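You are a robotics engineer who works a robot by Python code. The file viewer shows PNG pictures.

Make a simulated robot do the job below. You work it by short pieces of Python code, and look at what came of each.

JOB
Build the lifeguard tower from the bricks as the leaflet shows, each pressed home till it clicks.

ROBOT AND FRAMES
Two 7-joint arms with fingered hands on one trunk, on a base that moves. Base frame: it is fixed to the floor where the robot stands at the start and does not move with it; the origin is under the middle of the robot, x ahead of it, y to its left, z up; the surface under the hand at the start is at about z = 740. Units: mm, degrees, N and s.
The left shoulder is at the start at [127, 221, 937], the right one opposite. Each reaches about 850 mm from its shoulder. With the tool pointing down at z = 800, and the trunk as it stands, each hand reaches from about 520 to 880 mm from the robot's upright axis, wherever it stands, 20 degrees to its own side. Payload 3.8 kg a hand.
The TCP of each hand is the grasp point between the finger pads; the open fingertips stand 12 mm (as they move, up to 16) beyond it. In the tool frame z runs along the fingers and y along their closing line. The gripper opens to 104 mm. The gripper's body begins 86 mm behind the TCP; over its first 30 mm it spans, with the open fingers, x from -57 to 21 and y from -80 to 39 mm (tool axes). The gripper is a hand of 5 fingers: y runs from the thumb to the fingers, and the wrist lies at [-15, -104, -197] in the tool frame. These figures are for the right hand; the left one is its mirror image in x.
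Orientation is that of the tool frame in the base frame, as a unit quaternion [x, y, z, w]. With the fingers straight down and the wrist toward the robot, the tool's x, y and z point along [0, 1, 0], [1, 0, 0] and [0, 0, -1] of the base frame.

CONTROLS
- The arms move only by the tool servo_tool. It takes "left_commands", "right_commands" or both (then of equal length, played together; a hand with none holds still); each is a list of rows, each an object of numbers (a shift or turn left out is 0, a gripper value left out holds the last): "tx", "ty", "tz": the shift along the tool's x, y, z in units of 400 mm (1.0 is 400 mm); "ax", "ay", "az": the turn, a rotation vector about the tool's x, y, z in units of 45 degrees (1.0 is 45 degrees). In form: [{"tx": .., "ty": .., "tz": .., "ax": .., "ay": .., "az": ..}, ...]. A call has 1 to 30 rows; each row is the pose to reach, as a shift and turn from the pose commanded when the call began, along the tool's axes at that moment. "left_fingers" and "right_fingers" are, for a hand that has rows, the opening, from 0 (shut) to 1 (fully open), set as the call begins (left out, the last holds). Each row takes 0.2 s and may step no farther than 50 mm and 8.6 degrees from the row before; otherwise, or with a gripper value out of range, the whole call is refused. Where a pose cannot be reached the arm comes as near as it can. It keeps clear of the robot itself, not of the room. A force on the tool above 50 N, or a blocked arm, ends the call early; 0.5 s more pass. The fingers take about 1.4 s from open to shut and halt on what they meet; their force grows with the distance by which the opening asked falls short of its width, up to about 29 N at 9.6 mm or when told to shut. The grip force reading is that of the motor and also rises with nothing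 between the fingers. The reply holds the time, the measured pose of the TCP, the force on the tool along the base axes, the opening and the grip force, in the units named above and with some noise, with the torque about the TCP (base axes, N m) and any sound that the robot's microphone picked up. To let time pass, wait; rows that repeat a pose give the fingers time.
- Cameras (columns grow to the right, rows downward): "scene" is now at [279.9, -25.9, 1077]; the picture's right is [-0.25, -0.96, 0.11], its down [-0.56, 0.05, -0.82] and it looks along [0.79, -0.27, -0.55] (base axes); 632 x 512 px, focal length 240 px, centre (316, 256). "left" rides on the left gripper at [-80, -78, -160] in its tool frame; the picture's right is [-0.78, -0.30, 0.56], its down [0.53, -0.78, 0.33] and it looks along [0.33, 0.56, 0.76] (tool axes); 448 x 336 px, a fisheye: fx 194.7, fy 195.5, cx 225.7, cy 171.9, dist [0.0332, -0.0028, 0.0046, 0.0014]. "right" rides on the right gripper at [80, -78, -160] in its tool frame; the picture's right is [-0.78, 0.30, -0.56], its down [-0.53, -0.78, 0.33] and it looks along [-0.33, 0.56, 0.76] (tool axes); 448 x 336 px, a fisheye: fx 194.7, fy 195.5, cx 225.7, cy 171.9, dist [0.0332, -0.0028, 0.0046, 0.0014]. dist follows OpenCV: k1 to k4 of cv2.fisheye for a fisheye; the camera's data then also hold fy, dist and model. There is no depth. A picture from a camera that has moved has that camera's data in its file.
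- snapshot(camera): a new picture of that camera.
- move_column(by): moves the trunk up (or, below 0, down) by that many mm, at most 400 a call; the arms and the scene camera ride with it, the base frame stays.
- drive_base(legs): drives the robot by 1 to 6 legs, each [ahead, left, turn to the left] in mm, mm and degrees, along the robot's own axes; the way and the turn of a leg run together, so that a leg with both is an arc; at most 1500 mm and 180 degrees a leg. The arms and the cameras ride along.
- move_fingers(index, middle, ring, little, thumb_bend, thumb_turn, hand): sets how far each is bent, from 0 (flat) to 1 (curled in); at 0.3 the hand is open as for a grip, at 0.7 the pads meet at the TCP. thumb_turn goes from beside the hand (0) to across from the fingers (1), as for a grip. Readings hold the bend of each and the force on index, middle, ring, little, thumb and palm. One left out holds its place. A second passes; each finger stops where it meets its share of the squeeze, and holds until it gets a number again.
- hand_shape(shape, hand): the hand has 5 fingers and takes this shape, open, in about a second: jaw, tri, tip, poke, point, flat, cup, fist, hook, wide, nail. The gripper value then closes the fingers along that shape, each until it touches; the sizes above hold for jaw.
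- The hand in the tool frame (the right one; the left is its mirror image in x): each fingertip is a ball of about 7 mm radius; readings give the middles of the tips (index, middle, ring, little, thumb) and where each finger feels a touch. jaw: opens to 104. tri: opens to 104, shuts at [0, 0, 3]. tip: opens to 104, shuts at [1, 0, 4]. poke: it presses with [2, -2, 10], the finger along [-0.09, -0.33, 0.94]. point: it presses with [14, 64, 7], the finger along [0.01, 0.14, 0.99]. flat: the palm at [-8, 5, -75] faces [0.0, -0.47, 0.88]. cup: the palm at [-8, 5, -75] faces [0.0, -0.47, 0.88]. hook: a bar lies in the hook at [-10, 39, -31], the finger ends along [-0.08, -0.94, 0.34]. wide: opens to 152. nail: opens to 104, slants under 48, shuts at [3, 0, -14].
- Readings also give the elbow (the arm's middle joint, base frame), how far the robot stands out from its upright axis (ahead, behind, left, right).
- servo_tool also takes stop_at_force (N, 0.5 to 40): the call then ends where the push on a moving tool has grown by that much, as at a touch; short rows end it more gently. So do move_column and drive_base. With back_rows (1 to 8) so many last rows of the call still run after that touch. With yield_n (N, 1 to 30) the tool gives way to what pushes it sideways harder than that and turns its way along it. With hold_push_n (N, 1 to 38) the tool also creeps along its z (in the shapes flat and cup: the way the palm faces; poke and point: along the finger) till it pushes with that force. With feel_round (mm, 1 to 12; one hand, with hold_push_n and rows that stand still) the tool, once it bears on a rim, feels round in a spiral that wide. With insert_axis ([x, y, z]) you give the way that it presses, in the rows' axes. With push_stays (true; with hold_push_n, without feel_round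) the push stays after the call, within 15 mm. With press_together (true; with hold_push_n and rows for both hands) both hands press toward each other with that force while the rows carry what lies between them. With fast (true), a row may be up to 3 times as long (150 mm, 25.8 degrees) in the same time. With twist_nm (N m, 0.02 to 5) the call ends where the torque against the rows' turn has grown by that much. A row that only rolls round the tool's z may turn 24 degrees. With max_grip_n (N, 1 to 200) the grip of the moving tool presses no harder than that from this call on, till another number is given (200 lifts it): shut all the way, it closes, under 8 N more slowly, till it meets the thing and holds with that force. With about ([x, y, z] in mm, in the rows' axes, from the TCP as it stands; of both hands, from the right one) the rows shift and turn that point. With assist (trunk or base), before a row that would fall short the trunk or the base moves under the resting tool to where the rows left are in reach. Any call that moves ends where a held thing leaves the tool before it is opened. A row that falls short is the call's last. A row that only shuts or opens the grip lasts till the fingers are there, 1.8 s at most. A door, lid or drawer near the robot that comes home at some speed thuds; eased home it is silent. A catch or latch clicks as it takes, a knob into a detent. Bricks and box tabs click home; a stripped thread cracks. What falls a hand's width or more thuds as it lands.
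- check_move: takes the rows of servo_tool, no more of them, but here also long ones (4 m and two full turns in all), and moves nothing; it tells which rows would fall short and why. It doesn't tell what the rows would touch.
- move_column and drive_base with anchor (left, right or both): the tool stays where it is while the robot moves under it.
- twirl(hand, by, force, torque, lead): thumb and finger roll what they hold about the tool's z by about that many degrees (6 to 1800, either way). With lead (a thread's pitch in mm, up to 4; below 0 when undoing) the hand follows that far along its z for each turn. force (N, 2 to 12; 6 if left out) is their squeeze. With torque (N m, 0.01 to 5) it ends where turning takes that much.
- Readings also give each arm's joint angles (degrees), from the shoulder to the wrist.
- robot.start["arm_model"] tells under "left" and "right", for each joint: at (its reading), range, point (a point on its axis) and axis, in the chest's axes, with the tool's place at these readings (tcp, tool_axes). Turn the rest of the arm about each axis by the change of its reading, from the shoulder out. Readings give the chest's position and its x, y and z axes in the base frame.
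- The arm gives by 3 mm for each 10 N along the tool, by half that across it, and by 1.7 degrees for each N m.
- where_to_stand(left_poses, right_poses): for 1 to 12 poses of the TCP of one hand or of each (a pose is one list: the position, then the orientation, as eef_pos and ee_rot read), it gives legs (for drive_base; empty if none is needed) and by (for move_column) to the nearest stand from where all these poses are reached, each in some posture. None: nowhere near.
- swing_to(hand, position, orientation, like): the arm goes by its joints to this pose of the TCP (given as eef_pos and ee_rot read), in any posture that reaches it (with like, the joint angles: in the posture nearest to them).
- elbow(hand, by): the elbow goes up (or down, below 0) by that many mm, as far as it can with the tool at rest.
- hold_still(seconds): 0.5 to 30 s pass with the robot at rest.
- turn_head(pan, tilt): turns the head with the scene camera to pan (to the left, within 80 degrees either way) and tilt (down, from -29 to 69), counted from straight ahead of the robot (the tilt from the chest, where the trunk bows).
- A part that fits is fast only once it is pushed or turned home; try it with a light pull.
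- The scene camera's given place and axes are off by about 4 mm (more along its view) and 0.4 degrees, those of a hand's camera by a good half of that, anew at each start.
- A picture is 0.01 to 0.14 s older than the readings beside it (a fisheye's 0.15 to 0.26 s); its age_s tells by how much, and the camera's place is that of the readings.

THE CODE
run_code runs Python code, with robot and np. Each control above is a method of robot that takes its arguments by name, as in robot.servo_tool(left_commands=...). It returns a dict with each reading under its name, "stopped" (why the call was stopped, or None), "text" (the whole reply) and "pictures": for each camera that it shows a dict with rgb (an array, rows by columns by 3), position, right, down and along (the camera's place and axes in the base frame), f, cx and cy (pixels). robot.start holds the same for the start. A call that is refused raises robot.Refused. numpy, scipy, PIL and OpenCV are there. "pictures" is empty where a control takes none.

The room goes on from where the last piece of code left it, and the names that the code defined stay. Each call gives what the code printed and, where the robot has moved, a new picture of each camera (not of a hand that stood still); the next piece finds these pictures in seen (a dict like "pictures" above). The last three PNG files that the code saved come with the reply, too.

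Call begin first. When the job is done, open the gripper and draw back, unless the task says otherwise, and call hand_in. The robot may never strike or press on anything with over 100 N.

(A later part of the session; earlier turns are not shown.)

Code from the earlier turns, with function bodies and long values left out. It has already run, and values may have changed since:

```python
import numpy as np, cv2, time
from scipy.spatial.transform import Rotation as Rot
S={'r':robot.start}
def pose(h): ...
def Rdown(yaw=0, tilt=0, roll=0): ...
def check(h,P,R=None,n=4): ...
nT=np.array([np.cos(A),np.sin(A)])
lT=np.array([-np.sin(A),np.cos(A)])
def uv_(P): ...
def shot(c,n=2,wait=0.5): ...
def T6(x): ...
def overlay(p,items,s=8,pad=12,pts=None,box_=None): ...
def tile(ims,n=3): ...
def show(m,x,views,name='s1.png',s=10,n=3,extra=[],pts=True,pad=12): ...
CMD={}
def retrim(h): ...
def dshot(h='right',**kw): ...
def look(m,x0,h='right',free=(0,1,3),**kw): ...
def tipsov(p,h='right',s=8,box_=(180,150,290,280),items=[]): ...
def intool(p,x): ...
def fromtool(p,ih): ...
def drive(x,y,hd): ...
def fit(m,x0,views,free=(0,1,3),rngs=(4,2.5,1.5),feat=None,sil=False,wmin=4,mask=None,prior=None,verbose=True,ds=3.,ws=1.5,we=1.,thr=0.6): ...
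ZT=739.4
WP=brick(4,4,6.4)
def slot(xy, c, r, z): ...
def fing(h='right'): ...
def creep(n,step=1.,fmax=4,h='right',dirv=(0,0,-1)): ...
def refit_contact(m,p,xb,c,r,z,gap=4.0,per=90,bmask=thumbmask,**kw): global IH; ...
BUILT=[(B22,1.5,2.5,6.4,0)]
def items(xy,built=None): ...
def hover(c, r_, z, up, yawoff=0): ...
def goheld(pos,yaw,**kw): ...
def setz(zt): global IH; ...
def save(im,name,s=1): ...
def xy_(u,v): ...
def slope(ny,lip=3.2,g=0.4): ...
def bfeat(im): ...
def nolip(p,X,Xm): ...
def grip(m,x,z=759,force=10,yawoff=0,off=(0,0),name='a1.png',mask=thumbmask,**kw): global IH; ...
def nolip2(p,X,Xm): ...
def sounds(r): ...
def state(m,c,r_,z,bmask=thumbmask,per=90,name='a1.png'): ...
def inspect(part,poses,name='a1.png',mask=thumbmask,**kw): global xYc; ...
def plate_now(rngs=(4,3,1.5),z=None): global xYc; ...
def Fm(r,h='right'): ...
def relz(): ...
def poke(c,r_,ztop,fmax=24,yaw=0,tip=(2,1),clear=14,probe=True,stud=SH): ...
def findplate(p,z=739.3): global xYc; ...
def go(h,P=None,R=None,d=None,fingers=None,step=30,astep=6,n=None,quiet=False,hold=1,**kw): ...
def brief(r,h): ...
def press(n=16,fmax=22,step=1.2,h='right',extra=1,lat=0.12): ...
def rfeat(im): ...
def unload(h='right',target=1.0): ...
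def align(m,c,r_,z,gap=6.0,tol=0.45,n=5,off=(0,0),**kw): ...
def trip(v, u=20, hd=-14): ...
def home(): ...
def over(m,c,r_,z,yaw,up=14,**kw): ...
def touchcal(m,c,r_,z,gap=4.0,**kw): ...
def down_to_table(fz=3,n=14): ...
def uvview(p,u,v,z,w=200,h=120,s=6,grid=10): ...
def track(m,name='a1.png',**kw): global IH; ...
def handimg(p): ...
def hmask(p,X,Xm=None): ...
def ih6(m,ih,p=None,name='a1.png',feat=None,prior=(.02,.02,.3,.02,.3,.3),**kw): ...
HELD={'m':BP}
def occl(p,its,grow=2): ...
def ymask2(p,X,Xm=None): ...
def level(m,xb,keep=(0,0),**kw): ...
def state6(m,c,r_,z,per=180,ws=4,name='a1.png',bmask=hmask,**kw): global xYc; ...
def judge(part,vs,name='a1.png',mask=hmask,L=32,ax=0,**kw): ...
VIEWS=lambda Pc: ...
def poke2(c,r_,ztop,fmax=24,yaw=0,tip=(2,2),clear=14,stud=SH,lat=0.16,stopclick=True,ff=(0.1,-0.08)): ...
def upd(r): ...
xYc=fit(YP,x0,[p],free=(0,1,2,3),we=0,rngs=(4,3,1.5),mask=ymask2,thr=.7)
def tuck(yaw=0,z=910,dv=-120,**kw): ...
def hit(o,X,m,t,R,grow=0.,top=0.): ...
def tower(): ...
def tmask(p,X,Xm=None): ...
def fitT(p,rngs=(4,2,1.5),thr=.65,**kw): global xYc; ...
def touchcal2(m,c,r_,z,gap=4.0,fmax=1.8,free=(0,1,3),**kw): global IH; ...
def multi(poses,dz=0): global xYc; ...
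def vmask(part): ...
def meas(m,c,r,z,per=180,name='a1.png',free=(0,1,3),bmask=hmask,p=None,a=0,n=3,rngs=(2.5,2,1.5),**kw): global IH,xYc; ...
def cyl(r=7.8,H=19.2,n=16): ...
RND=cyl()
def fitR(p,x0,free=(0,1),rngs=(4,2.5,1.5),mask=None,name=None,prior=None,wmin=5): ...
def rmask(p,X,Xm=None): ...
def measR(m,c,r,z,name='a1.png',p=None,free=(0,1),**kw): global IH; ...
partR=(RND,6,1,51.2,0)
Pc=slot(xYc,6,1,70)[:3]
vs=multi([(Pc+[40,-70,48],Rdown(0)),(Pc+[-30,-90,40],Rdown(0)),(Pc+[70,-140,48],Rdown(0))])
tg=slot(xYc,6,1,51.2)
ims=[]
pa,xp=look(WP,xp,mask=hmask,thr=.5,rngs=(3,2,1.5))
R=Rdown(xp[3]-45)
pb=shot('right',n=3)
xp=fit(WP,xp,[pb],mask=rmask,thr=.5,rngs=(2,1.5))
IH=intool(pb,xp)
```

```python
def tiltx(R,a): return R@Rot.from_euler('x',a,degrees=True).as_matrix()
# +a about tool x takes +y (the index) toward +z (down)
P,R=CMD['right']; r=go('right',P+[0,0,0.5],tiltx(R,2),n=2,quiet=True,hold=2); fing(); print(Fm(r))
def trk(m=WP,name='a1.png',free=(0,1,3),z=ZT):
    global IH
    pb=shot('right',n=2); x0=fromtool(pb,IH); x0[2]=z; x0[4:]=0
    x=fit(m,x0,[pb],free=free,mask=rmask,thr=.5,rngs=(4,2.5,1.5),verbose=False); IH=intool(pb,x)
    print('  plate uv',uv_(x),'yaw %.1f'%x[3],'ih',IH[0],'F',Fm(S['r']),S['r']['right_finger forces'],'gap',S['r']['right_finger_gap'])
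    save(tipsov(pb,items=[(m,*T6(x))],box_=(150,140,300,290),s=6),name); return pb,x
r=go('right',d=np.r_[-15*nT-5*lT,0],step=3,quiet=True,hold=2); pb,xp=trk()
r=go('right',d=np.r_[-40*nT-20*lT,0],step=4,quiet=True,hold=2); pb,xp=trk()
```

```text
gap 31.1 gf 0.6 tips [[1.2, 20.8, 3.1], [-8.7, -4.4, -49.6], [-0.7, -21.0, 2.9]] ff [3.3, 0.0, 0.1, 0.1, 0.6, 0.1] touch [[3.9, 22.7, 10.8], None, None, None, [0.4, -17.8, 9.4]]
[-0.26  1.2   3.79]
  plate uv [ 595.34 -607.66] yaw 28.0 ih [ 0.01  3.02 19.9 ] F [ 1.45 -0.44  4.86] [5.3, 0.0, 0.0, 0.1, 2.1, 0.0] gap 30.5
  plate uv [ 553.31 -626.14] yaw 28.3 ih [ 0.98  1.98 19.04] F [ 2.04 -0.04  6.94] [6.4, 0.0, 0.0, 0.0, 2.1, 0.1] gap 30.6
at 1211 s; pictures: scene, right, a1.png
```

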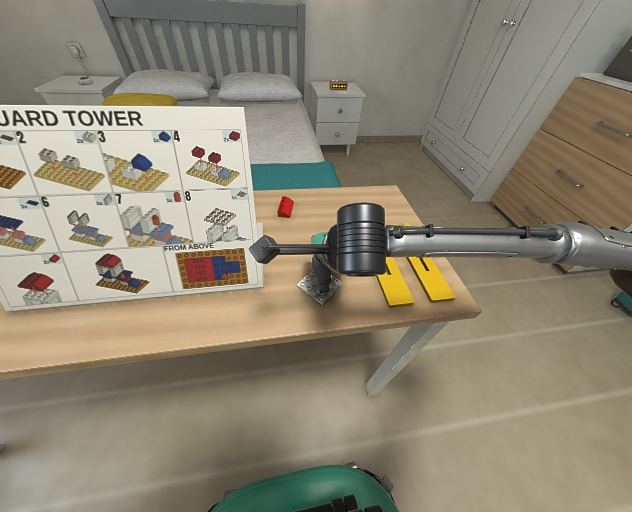

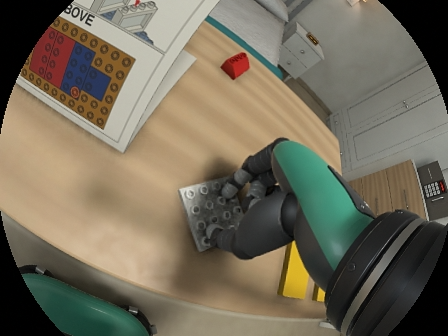

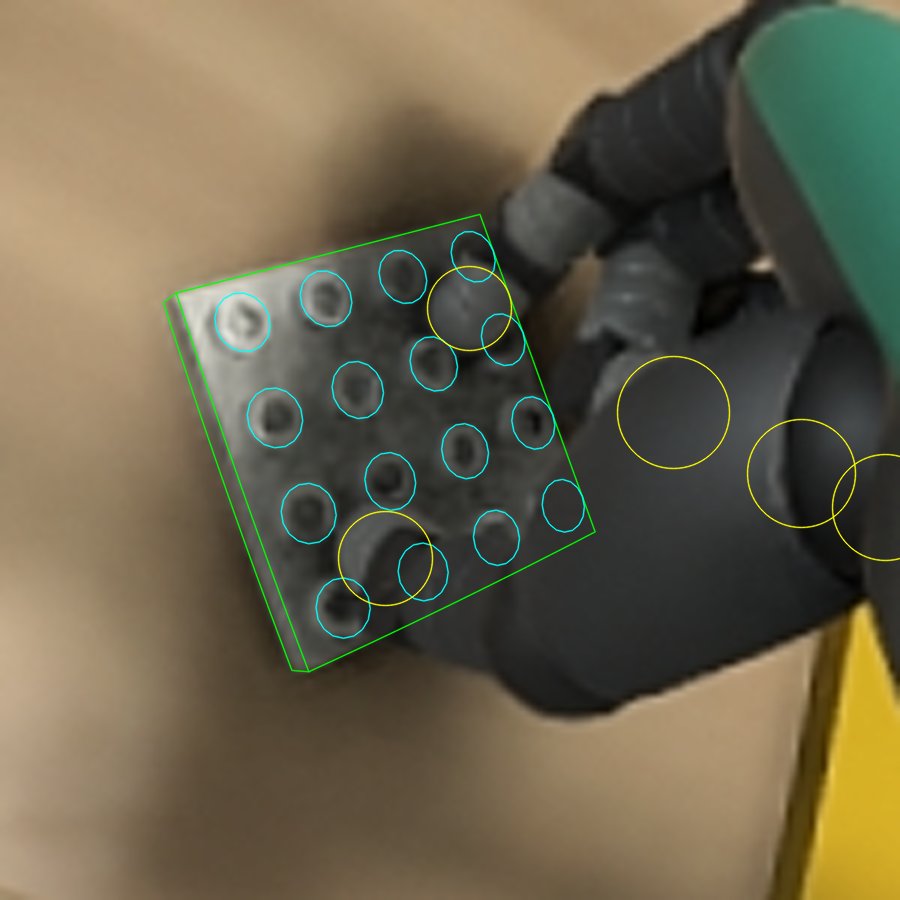

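```python
def slide(du,dv,da=0,step=4,ft=4.0):
    P,R=CMD['right']; dz=np.clip((Fm(S['r'])[2]-ft)*0.35,-1,1.5)
    return go('right',P+np.r_[du*nT+dv*lT,dz],Rot.from_euler('z',da,degrees=True).as_matrix()@R,step=step,astep=2.5,quiet=True,hold=2)
slide(-28,-8); pb,xp=trk()
slide(0,0,24); pb,xp=trk()
slide(0,0,76-xp[3]); pb,xp=trk()
u,v=uv_(xp); save(uvview(pb,u-25,v,ZT,w=220,h=130,s=6),'a2.png')
```

```text
plate uv [ 525.99 -634.17] yaw 29.2 ih [ 0.86  2.94 20.54] F [1.11 0.85 2.88] [2.5, 0.0, 0.0, 0.0, 0.8, 0.0] gap 31.3
  plate uv [ 526.99 -635.63] yaw 46.8 ih [-0.4   2.14 20.12] F [0.36 0.34 4.18] [4.8, 0.0, 0.0, 0.0, 2.0, 0.0] gap 33.0
  plate uv [ 523.98 -635.95] yaw 75.8 ih [-0.78  2.28 20.34] F [ 0.94 -0.46  6.33] [3.9, 0.0, 0.0, 0.0, 2.1, 0.0] gap 30.0
at 1220 s; pictures: scene, right, a1.png, a2.png
```

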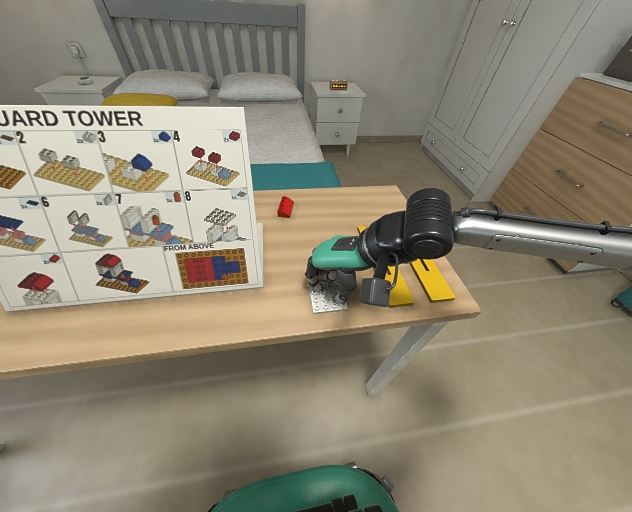

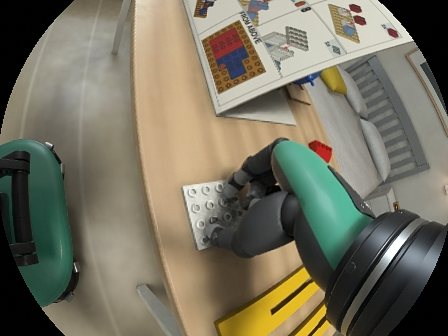

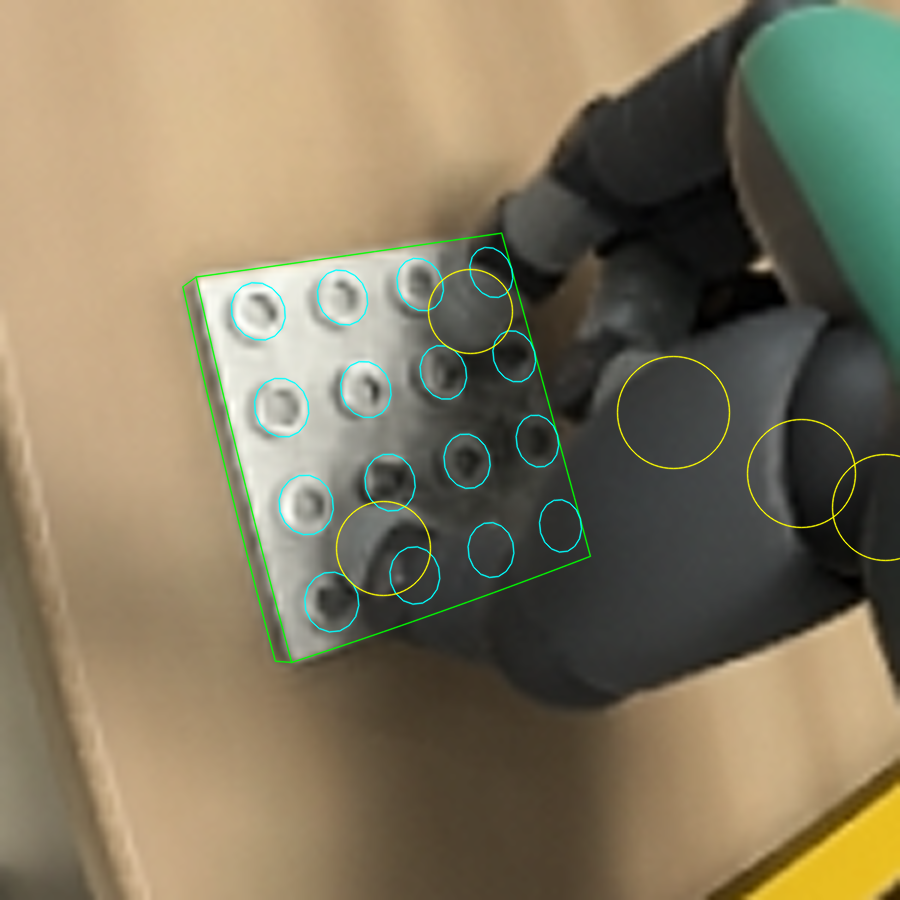

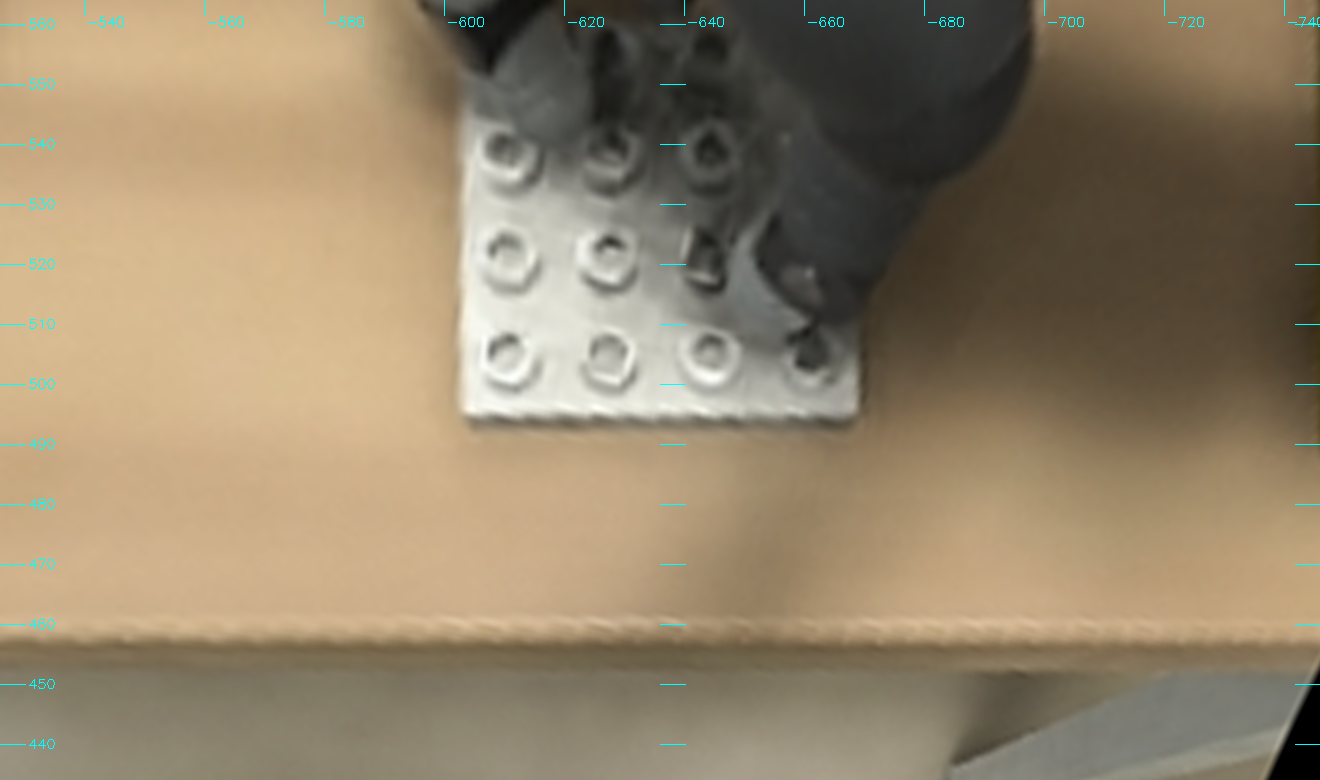

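```python
P,R=CMD['right']; r=go('right',P+[0,0,0.6],tiltx(R,1.5),n=2,quiet=True,hold=2)
slide(-35,0); pb,xp=trk()
slide(-(uv_(xp)[0]-475),0,step=3); pb,xp=trk()
slide(-(uv_(xp)[0]-467),0,step=2); pb,xp=trk()
u,v=uv_(xp); save(uvview(pb,u,v,ZT,w=180,h=110,s=6),'a2.png')
```

```text
plate uv [ 487.62 -636.95] yaw 76.5 ih [-0.31  1.84 20.33] F [ 0.01 -0.72  2.78] [2.6, 0.1, 0.1, 0.0, 0.2, 0.0] gap 31.0
  plate uv [ 479.06 -636.1 ] yaw 78.7 ih [-1.32  3.36 21.29] F [1.71 0.84 4.73] [3.5, 0.0, 0.0, 0.0, 0.8, 0.0] gap 33.2
  plate uv [ 468.37 -633.18] yaw 79.6 ih [-1.15  3.48 19.62] F [0.24 0.54 1.13] [1.3, 0.1, 0.0, 0.0, 0.1, 0.0] gap 31.6
at 1229 s; pictures: scene, right, a1.png, a2.png
```

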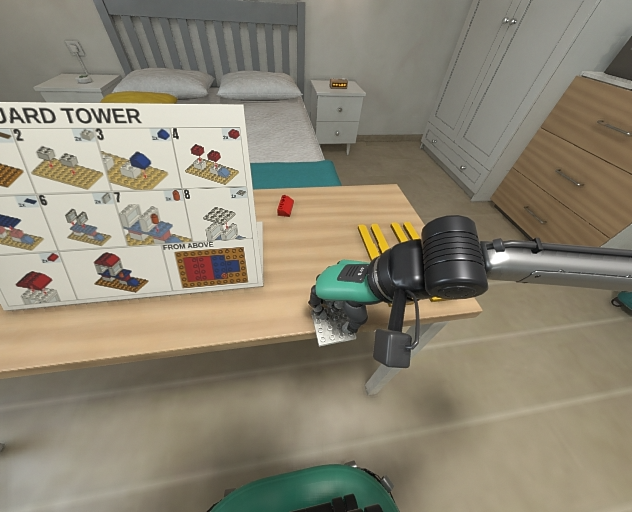

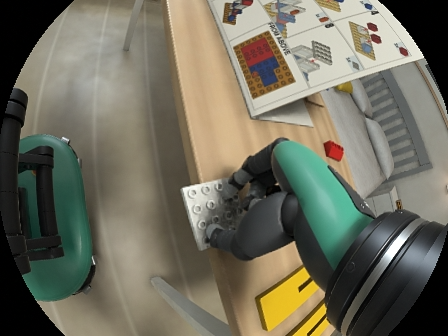

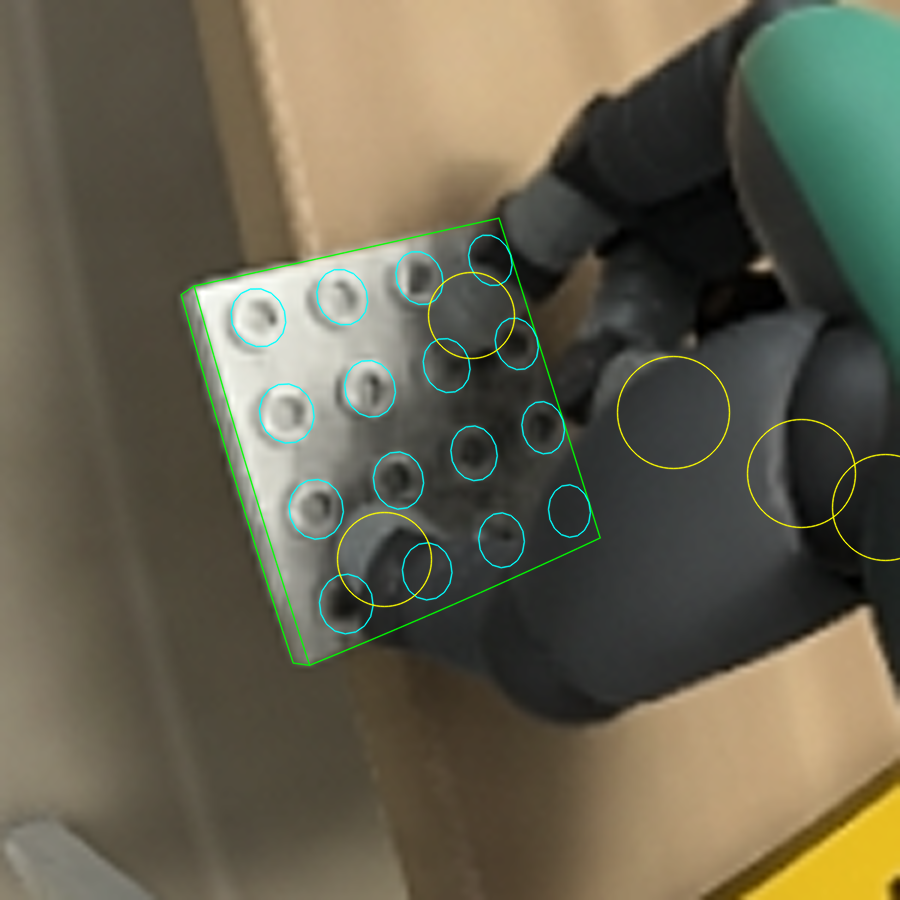

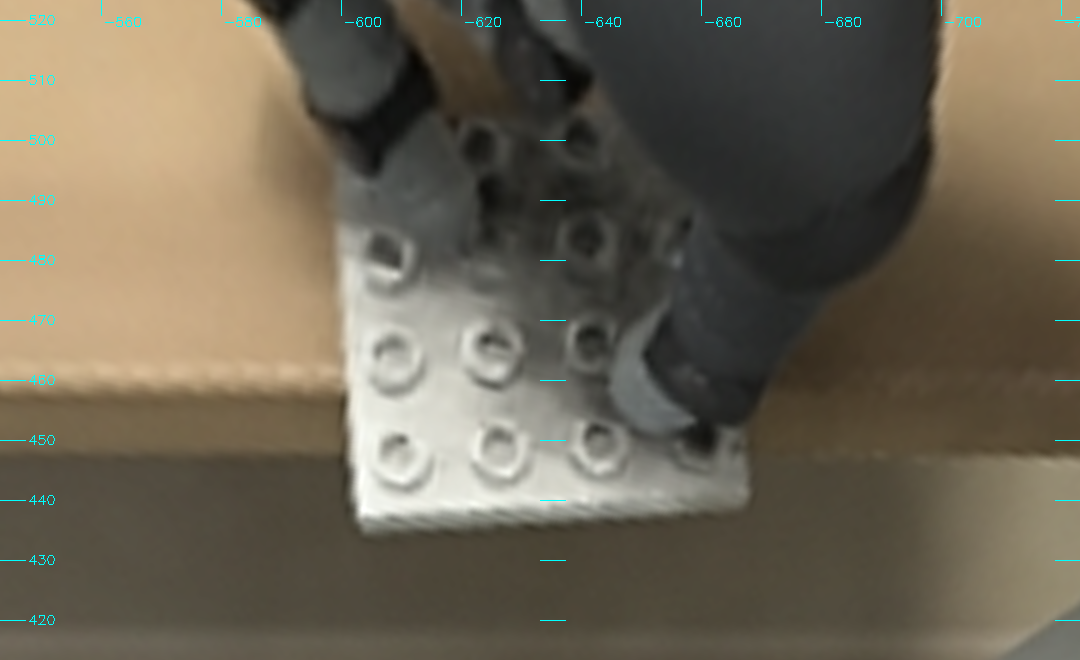

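```python
r=go('right',d=[0,0,8],step=2,quiet=True); r=go('right',d=[0,0,25],step=8,quiet=True)
R=Rdown(xp[3]); P=np.r_[xp[:2],785]+R@[21.5,0,0]
r=go('right',P,R,fingers=0.8,step=10,astep=5); print(retrim('right'))
pa=dshot(n=4); xp=fit(WP,xp,[pa],mask=hmask,thr=.5,rngs=(3,2,1.5)); xz=fit(WP,xp,[pa],free=(0,1,2,3),mask=hmask,thr=.5,rngs=(2,1.5)); print(uv_(xp),uv_(xz),pa['dn'])
u,v=uv_(xp); save(uvview(pa,u,v,ZT,w=180,h=110,s=6),'a2.png'); show(WP,xp,[pa],'a1.png',s=8,pad=20,n=1)
```

```text
t=1234.0 right P [ 281.4 -722.9  785.7] yaw 79.7 z [ 0.  0. -1.] F [-0.1, 0.2, -0.6] gap 83.9 gf 0.1 | stop: None []
[1.02 0.94 0.48]
fit [ 297.89 -728.5   739.4    79.28    0.      0.  ] edges 60 studs 8 med 0.19
fit [ 298.03 -728.39  739.1    79.28    0.      0.  ] edges 59 studs 8 med 0.18
[ 465.28 -634.8 ] [ 465.39 -634.66] [ 0.14  0.77 -0.5 ]
at 1235 s; pictures: scene, right, a2.png, a1.png
```

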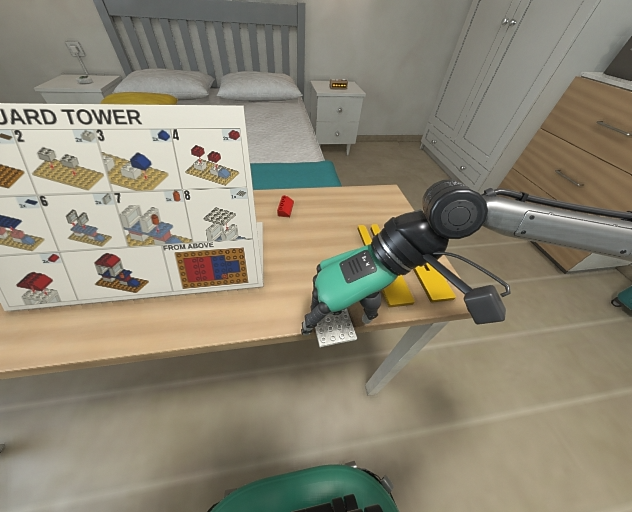

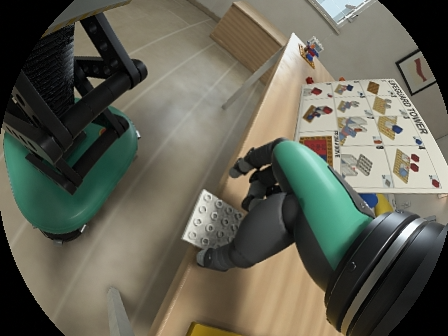

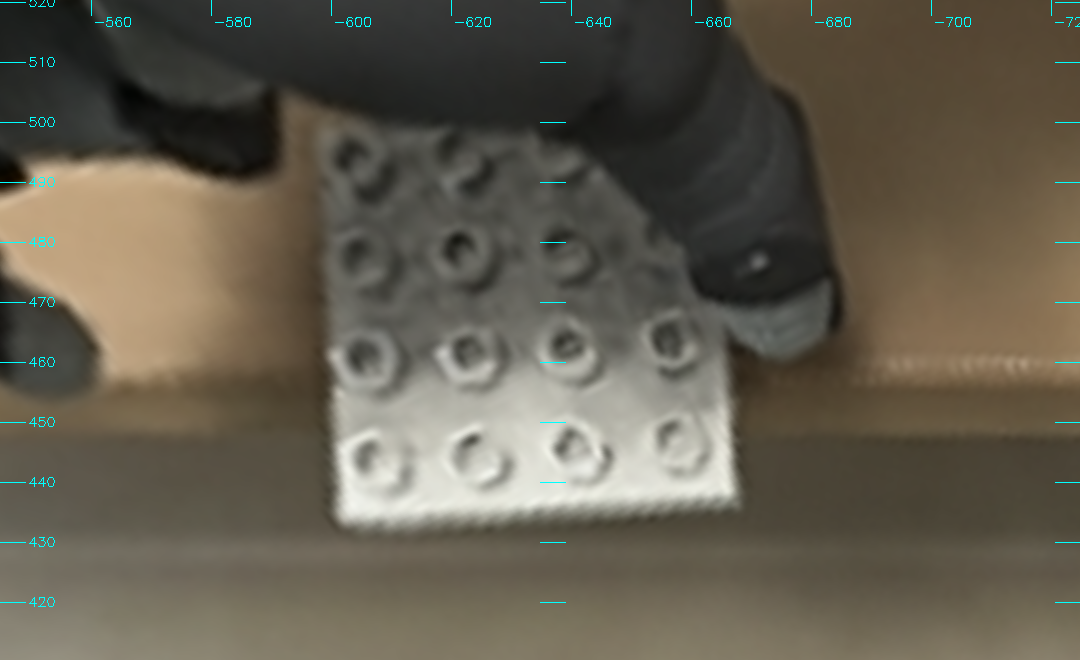

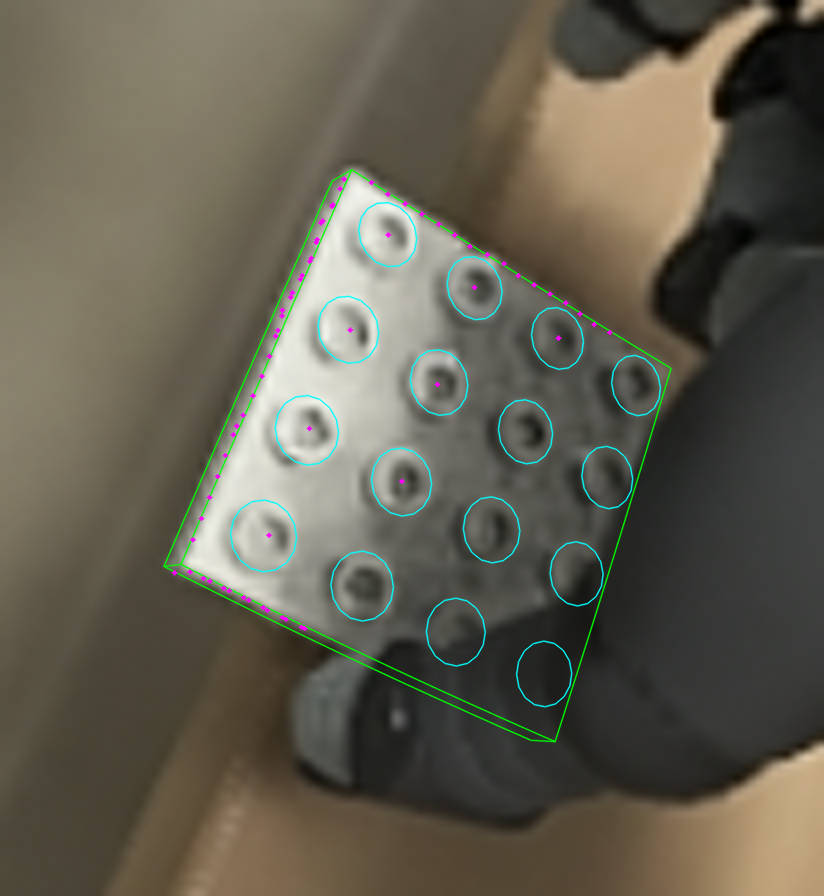

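```python
R=Rdown(xp[3]); P=np.r_[xp[:2],760]+R@[22.5,0,0]
r=go('right',P,R,fingers=0.74,step=7,quiet=True,hold=2)
pa=dshot(n=3); xp=fit(WP,xp,[pa],mask=hmask,thr=.5,rngs=(3,2,1.5)); xz=fit(WP,xp,[pa],free=(0,1,2,3),mask=hmask,thr=.5,rngs=(2,1.5)); print(pa['dn'],intool(pa,xz)[0])
R=Rdown(xp[3]); P=np.r_[xp[:2],755]+R@[22.5,0,0]; r=go('right',P,R,n=2,quiet=True)
r=creep(5,step=1.6,fmax=1.2); fing()
pb=shot('right',n=4); x0=fromtool(pb,(np.array([-22.5,0,7.5]),intool(pa,xp)[1])); xz=fit(WP,x0,[pb],free=(0,1,2,3),mask=rmask,thr=.5,rngs=(3,2,1.5)); print(intool(pb,xz)[0]); save(tipsov(pb,items=[(WP,*T6(xz))],box_=(170,150,300,280),s=7),'a1.png')
```

```text
fit [ 298.16 -728.28  739.4    76.78    0.      0.  ] edges 45 studs 2 med 0.33
fit [ 297.5  -728.91  740.62   76.75    0.      0.  ] edges 45 studs 2 med 0.28
[0.43 1.14 1.13] [-22.27  -0.48  19.3 ]
  z 753.4 meas 754.5 F [-0.37  0.03 -0.26] M [0.01, 0.02, 0.02] gap 76.7 []
  z 751.8 meas 752.0 F [ 0.33  0.41 -0.12] M [0.0, -0.01, -0.03] gap 76.7 []
  z 750.2 meas 750.2 F [0.07 0.52 0.14] M [-0.06, 0.01, 0.01] gap 76.7 []
  z 748.6 meas 749.4 F [-0.13 -0.02  0.09] M [0.0, -0.04, 0.0] gap 76.7 []
  z 747.0 meas 747.9 F [-0.03  0.27  0.47] M [-0.04, 0.01, 0.02] gap 76.7 []
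gap 76.7 gf 0.0 tips [[0.2, 45.4, 3.9], [-8.5, -4.8, -46.9], [0.5, -46.5, 2.3]] ff [0.1, 0.0, 0.0, 0.0, 0.0, 0.0] touch None
fit [ 297.73 -730.27  739.41   76.14   -0.22    0.16] edges 39 studs 0 med 0.34
[-21.98  -1.61   8.44]
at 1241 s; pictures: scene, right, a1.png
```

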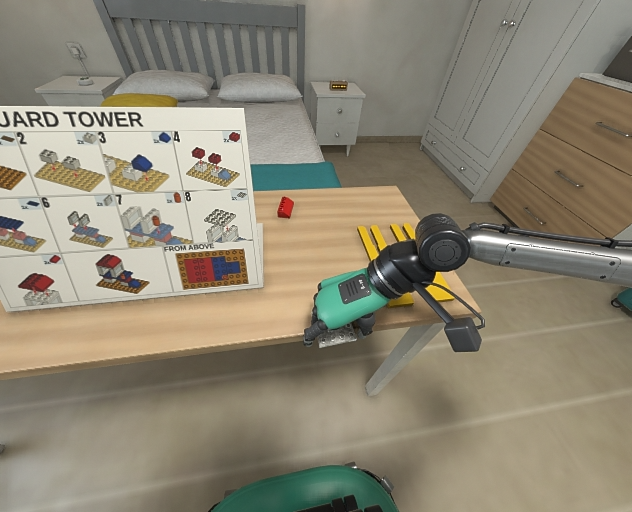

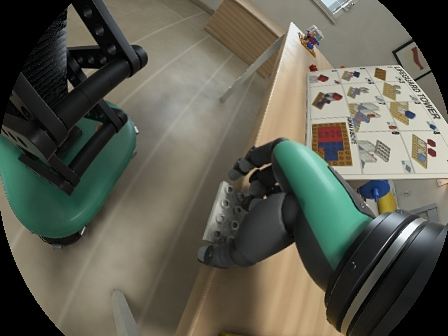

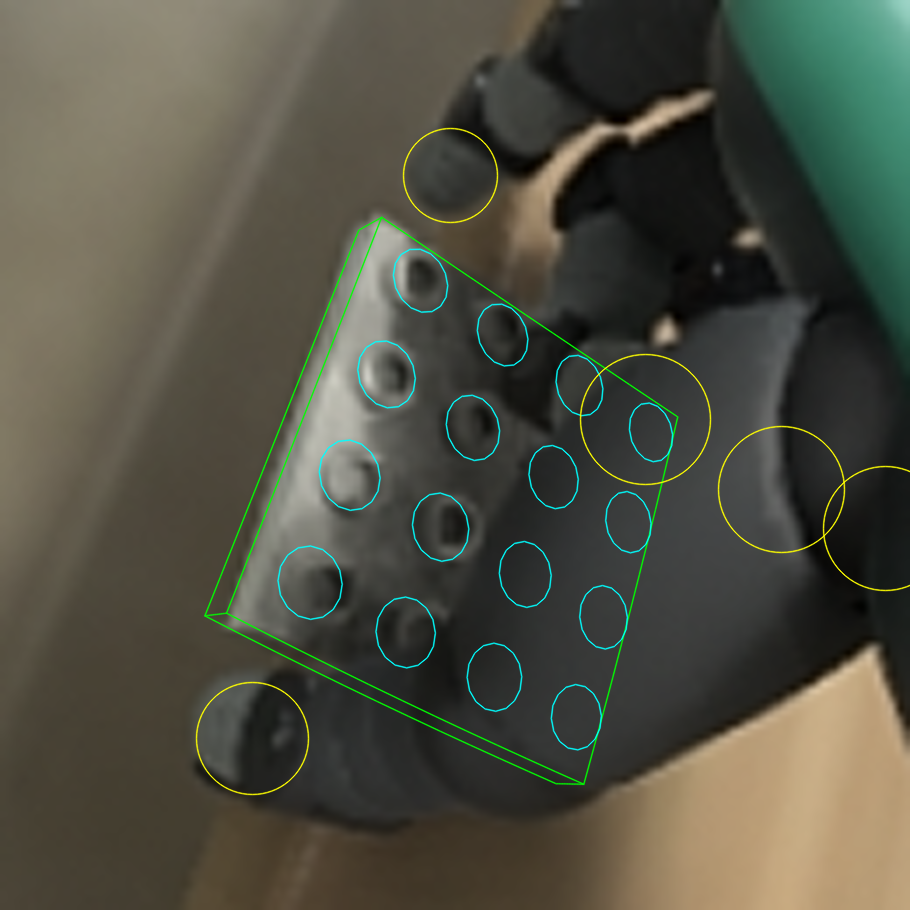

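```python
P,R=CMD['right']; r=go('right',P+[0,0,-1.5],Rdown(78),n=2,quiet=True,hold=2); print(Fm(r),pose('right')[0])
r=go('right',fingers=0.0,max_grip_n=5,hold=6,quiet=True); fing(); print(Fm(r))
r=go('right',fingers=0.0,max_grip_n=9,hold=3,quiet=True); fing(); print(Fm(r))
r=go('right',d=[0,0,7],step=2,quiet=True,hold=2); fing()
IH=(np.array([-22.5,-0.5,7.0]),Rot.from_matrix(Rdown(78).T@Rot.from_euler('z',79.3,degrees=True).as_matrix()).as_matrix())
pb=shot('right',n=4); x=fit(WP,fromtool(pb,IH),[pb],free=range(6),mask=rmask,thr=.4,rngs=(2.5,2,1.5),ws=3,prior=(.02,.02,.5,.02,.1,.1)); print(intool(pb,x)[0]); save(overlay(pb,[(WP,*T6(x))],s=8,pad=20,pts=fit.D[0][2]),'a1.png')
```

```text
[ 0.26 -0.06 -0.39] [ 275.7 -724.   745.4]
gap 60.1 gf 4.9 tips [[0.4, 33.5, 3.4], [-8.9, -3.8, -56.7], [0.1, -40.4, 3.0]] ff [4.3, 0.0, 0.0, 0.0, 4.1, 0.1] touch [[0.2, 28.9, 3.8], None, None, None, [-0.2, -34.0, 3.1]]
[ 0.    0.01 -0.06]
gap 57.6 gf 8.7 tips [[0.4, 33.5, 3.4], [-8.7, -2.4, -58.7], [0.1, -40.4, 3.0]] ff [8.9, 0.0, 0.0, 0.0, 8.8, 0.1] touch [[-0.7, 29.1, 3.4], None, None, None, [-0.1, -34.1, 3.3]]
[ 0.01 -0.08 -0.2 ]
gap 57.6 gf 8.8 tips [[0.4, 33.5, 3.4], [-8.7, -2.4, -58.7], [0.1, -40.4, 3.0]] ff [8.9, 0.0, 0.0, 0.0, 9.0, 0.0] touch [[-0.2, 29.3, 4.0], None, None, None, [0.7, -34.1, 2.6]]
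fit [ 298.49 -729.63  744.28   79.62   -0.28    0.01] edges 39 studs 1 med 0.06
[-23.72  -0.36   7.09]
at 1247 s; pictures: scene, right, a1.png
```

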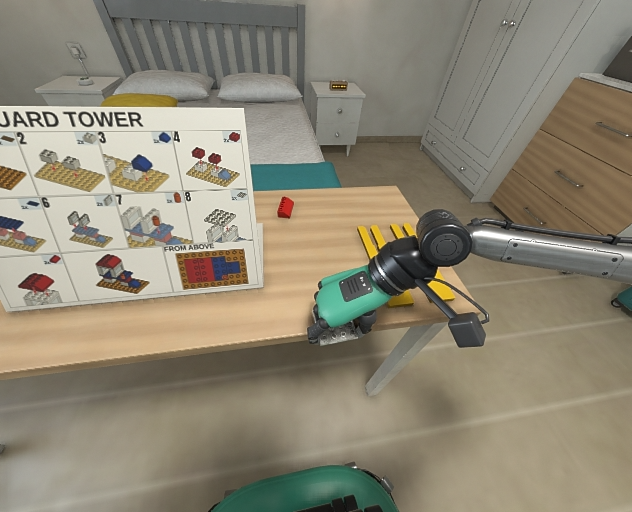

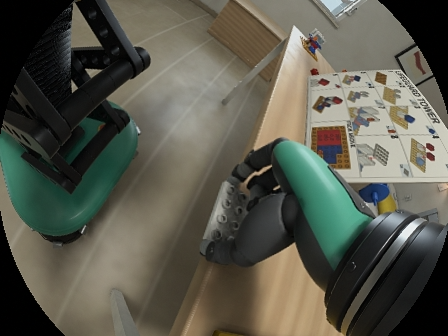

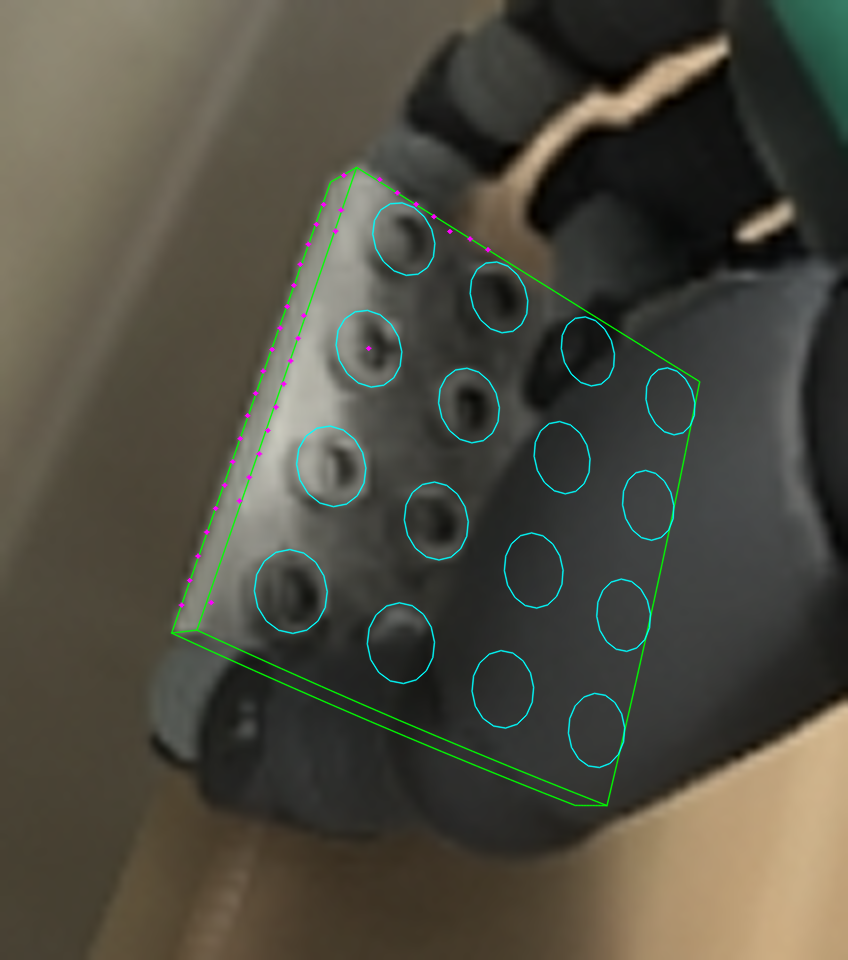

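```python
IH=intool(pb,x)
r=go('right',d=[0,0,14],step=4,quiet=True); r=go('right',d=np.r_[45*nT,0],step=8,quiet=True); fing()
ims=[]
for i in range(2):
    upd(robot.hold_still(seconds=4))
    pb=shot('right',n=4); x=fit(WP,fromtool(pb,IH),[pb],free=range(6),mask=rmask,thr=.4,rngs=(2,1.5,1.5),ws=3,prior=(.02,.02,.3,.02,.05,.05)); print(intool(pb,x)[0]); ims.append(overlay(pb,[(WP,*T6(x))],s=7,pad=20,pts=fit.D[0][2]))
ps=shot('scene',n=4); ims.append(overlay(ps,[(WP,*T6(x))],s=10,pad=20)); save(tile(ims,3),'a1.png'); fing()
```

```text
gap 57.1 gf 9.1 tips [[0.4, 33.5, 3.4], [-8.7, -2.4, -58.7], [0.1, -40.4, 3.0]] ff [8.8, 0.0, 0.1, 0.0, 8.8, 0.1] touch [[0.6, 29.2, 4.4], None, None, None, [0.6, -34.1, 3.1]]
fit [ 343.19 -739.42  759.56   80.54    0.61    1.41] edges 45 studs 2 med 0.07
[-23.19   0.21   7.1 ]
fit [ 343.79 -739.93  759.5    77.38    0.34    5.41] edges 47 studs 0 med 0.06
[-23.78  -0.19   7.15]
gap 59.0 gf 8.7 tips [[-1.0, 33.2, 4.2], [-8.7, -2.4, -58.7], [0.0, -40.2, 3.9]] ff [8.5, 0.1, 0.0, 0.1, 8.5, 0.1] touch [[-0.7, 29.1, 4.3], None, None, None, [-0.5, -34.4, 3.8]]
at 1259 s; pictures: scene, right, a1.png
```

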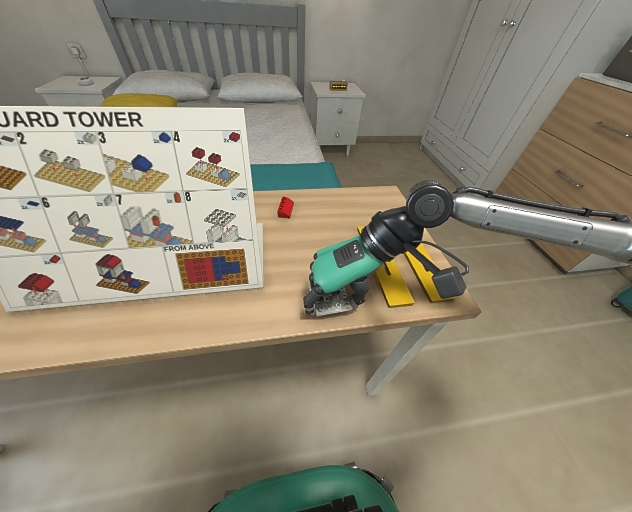

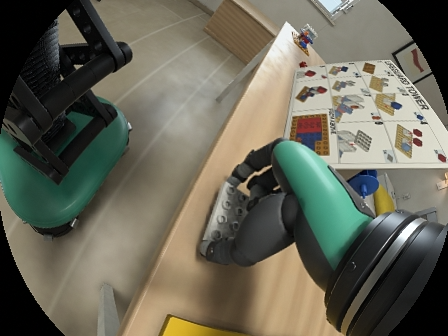

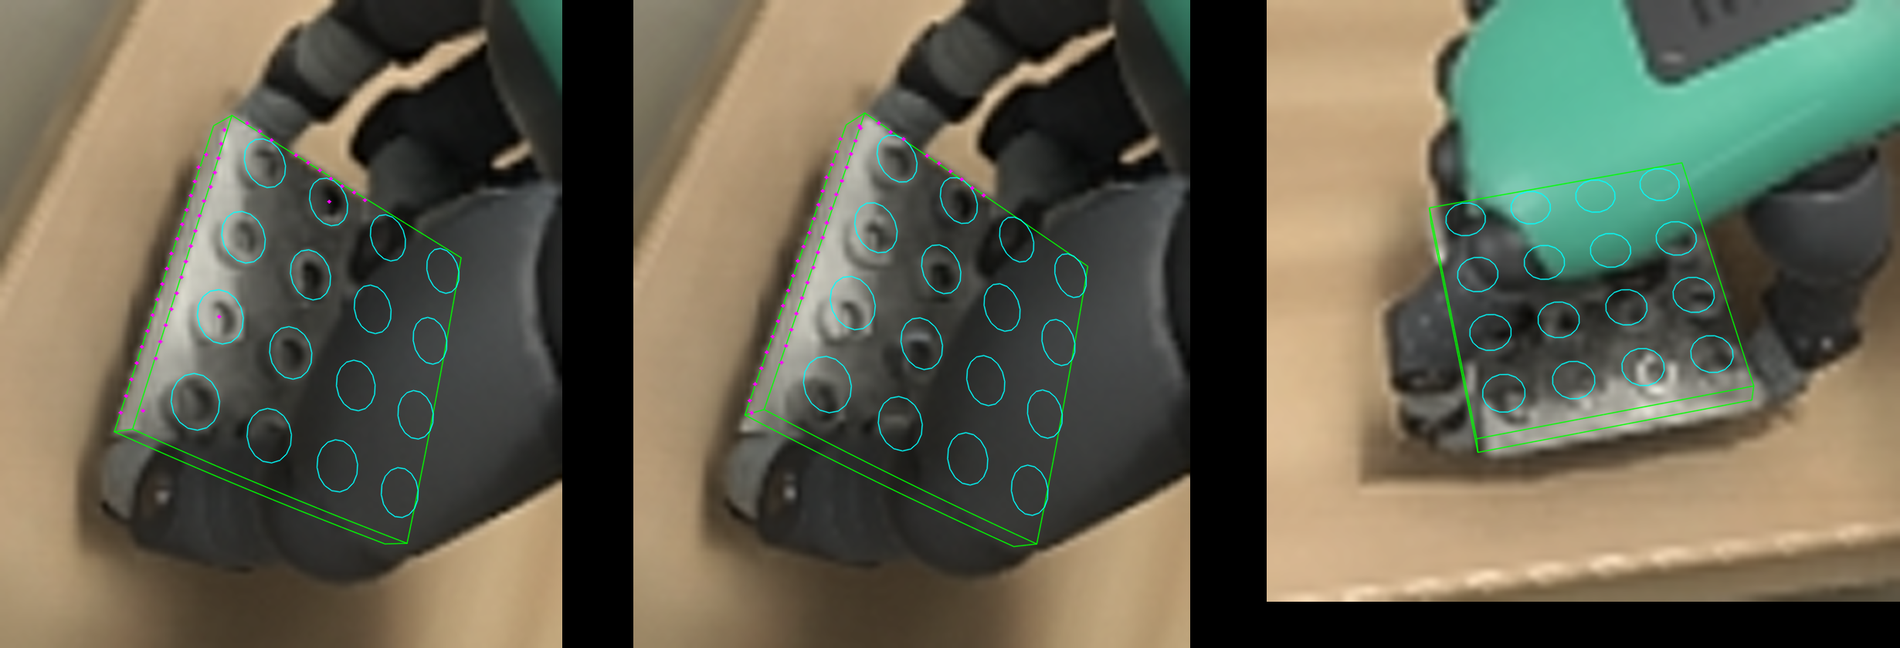

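```python
r=go('right',d=np.r_[-20*nT-15*lT,145],step=12,quiet=True)
r=tuck(step=15,astep=4); fing()
pb=shot('right',n=4); x=fit(WP,fromtool(pb,IH),[pb],free=(0,1,3),mask=rmask,thr=.4,rngs=(2,1.5,1.5),ws=3); print(intool(pb,x)[0]); im0=overlay(pb,[(WP,*T6(x))],s=7,pad=20,pts=fit.D[0][2])
HELD['m']=WP
r=home(); fing()
pb=shot('right',n=4); x=fit(WP,fromtool(pb,IH),[pb],free=(0,1,3),mask=rmask,thr=.4,rngs=(2,1.5,1.5),ws=3); print(intool(pb,x)[0]); save(tile([im0,overlay(pb,[(WP,*T6(x))],s=7,pad=20,pts=fit.D[0][2])],2),'a1.png')
```

```text
t=1267.7 right P [ 368.2 -773.2  910.9] yaw -13.7 z [-0. -0. -1.] F [0.2, -0.7, 0.4] gap 59.0 gf 8.7 | stop: None []
gap 59.0 gf 8.7 tips [[-1.0, 33.2, 4.2], [-8.7, -2.4, -58.7], [0.0, -40.2, 3.9]] ff [8.6, 0.1, 0.0, 0.0, 8.6, 0.0] touch [[-0.7, 29.0, 4.8], None, None, None, [0.2, -35.3, 2.7]]
fit [ 361.08 -795.83  902.41  -11.81   -0.62    0.24] edges 41 studs 1 med 0.20
[-24.34  -0.82   7.09]
drive None [-118.1, -527.2, -13.4] ['stops so far: 1']
hand u [ 501.97 -661.62] 909.3217539828138
drive None [86.7, 296.3, -12.7] ['stops so far: 1']
drive None [88.1, 316.1, -4.8] ['stops so far: 1']
gap 59.0 gf 9.3 tips [[-1.0, 33.2, 4.2], [-8.7, -2.4, -58.7], [0.0, -40.2, 3.9]] ff [8.6, 0.0, 0.0, 0.0, 8.5, 0.0] touch [[-0.8, 29.5, 3.7], None, None, None, [0.3, -35.9, 2.9]]
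fit [556.16 125.82 903.27  -2.99  -0.64   0.22] edges 43 studs 4 med 0.14
[-24.06  -1.09   7.09]
at 1277 s; pictures: scene, right, left, a1.png
```

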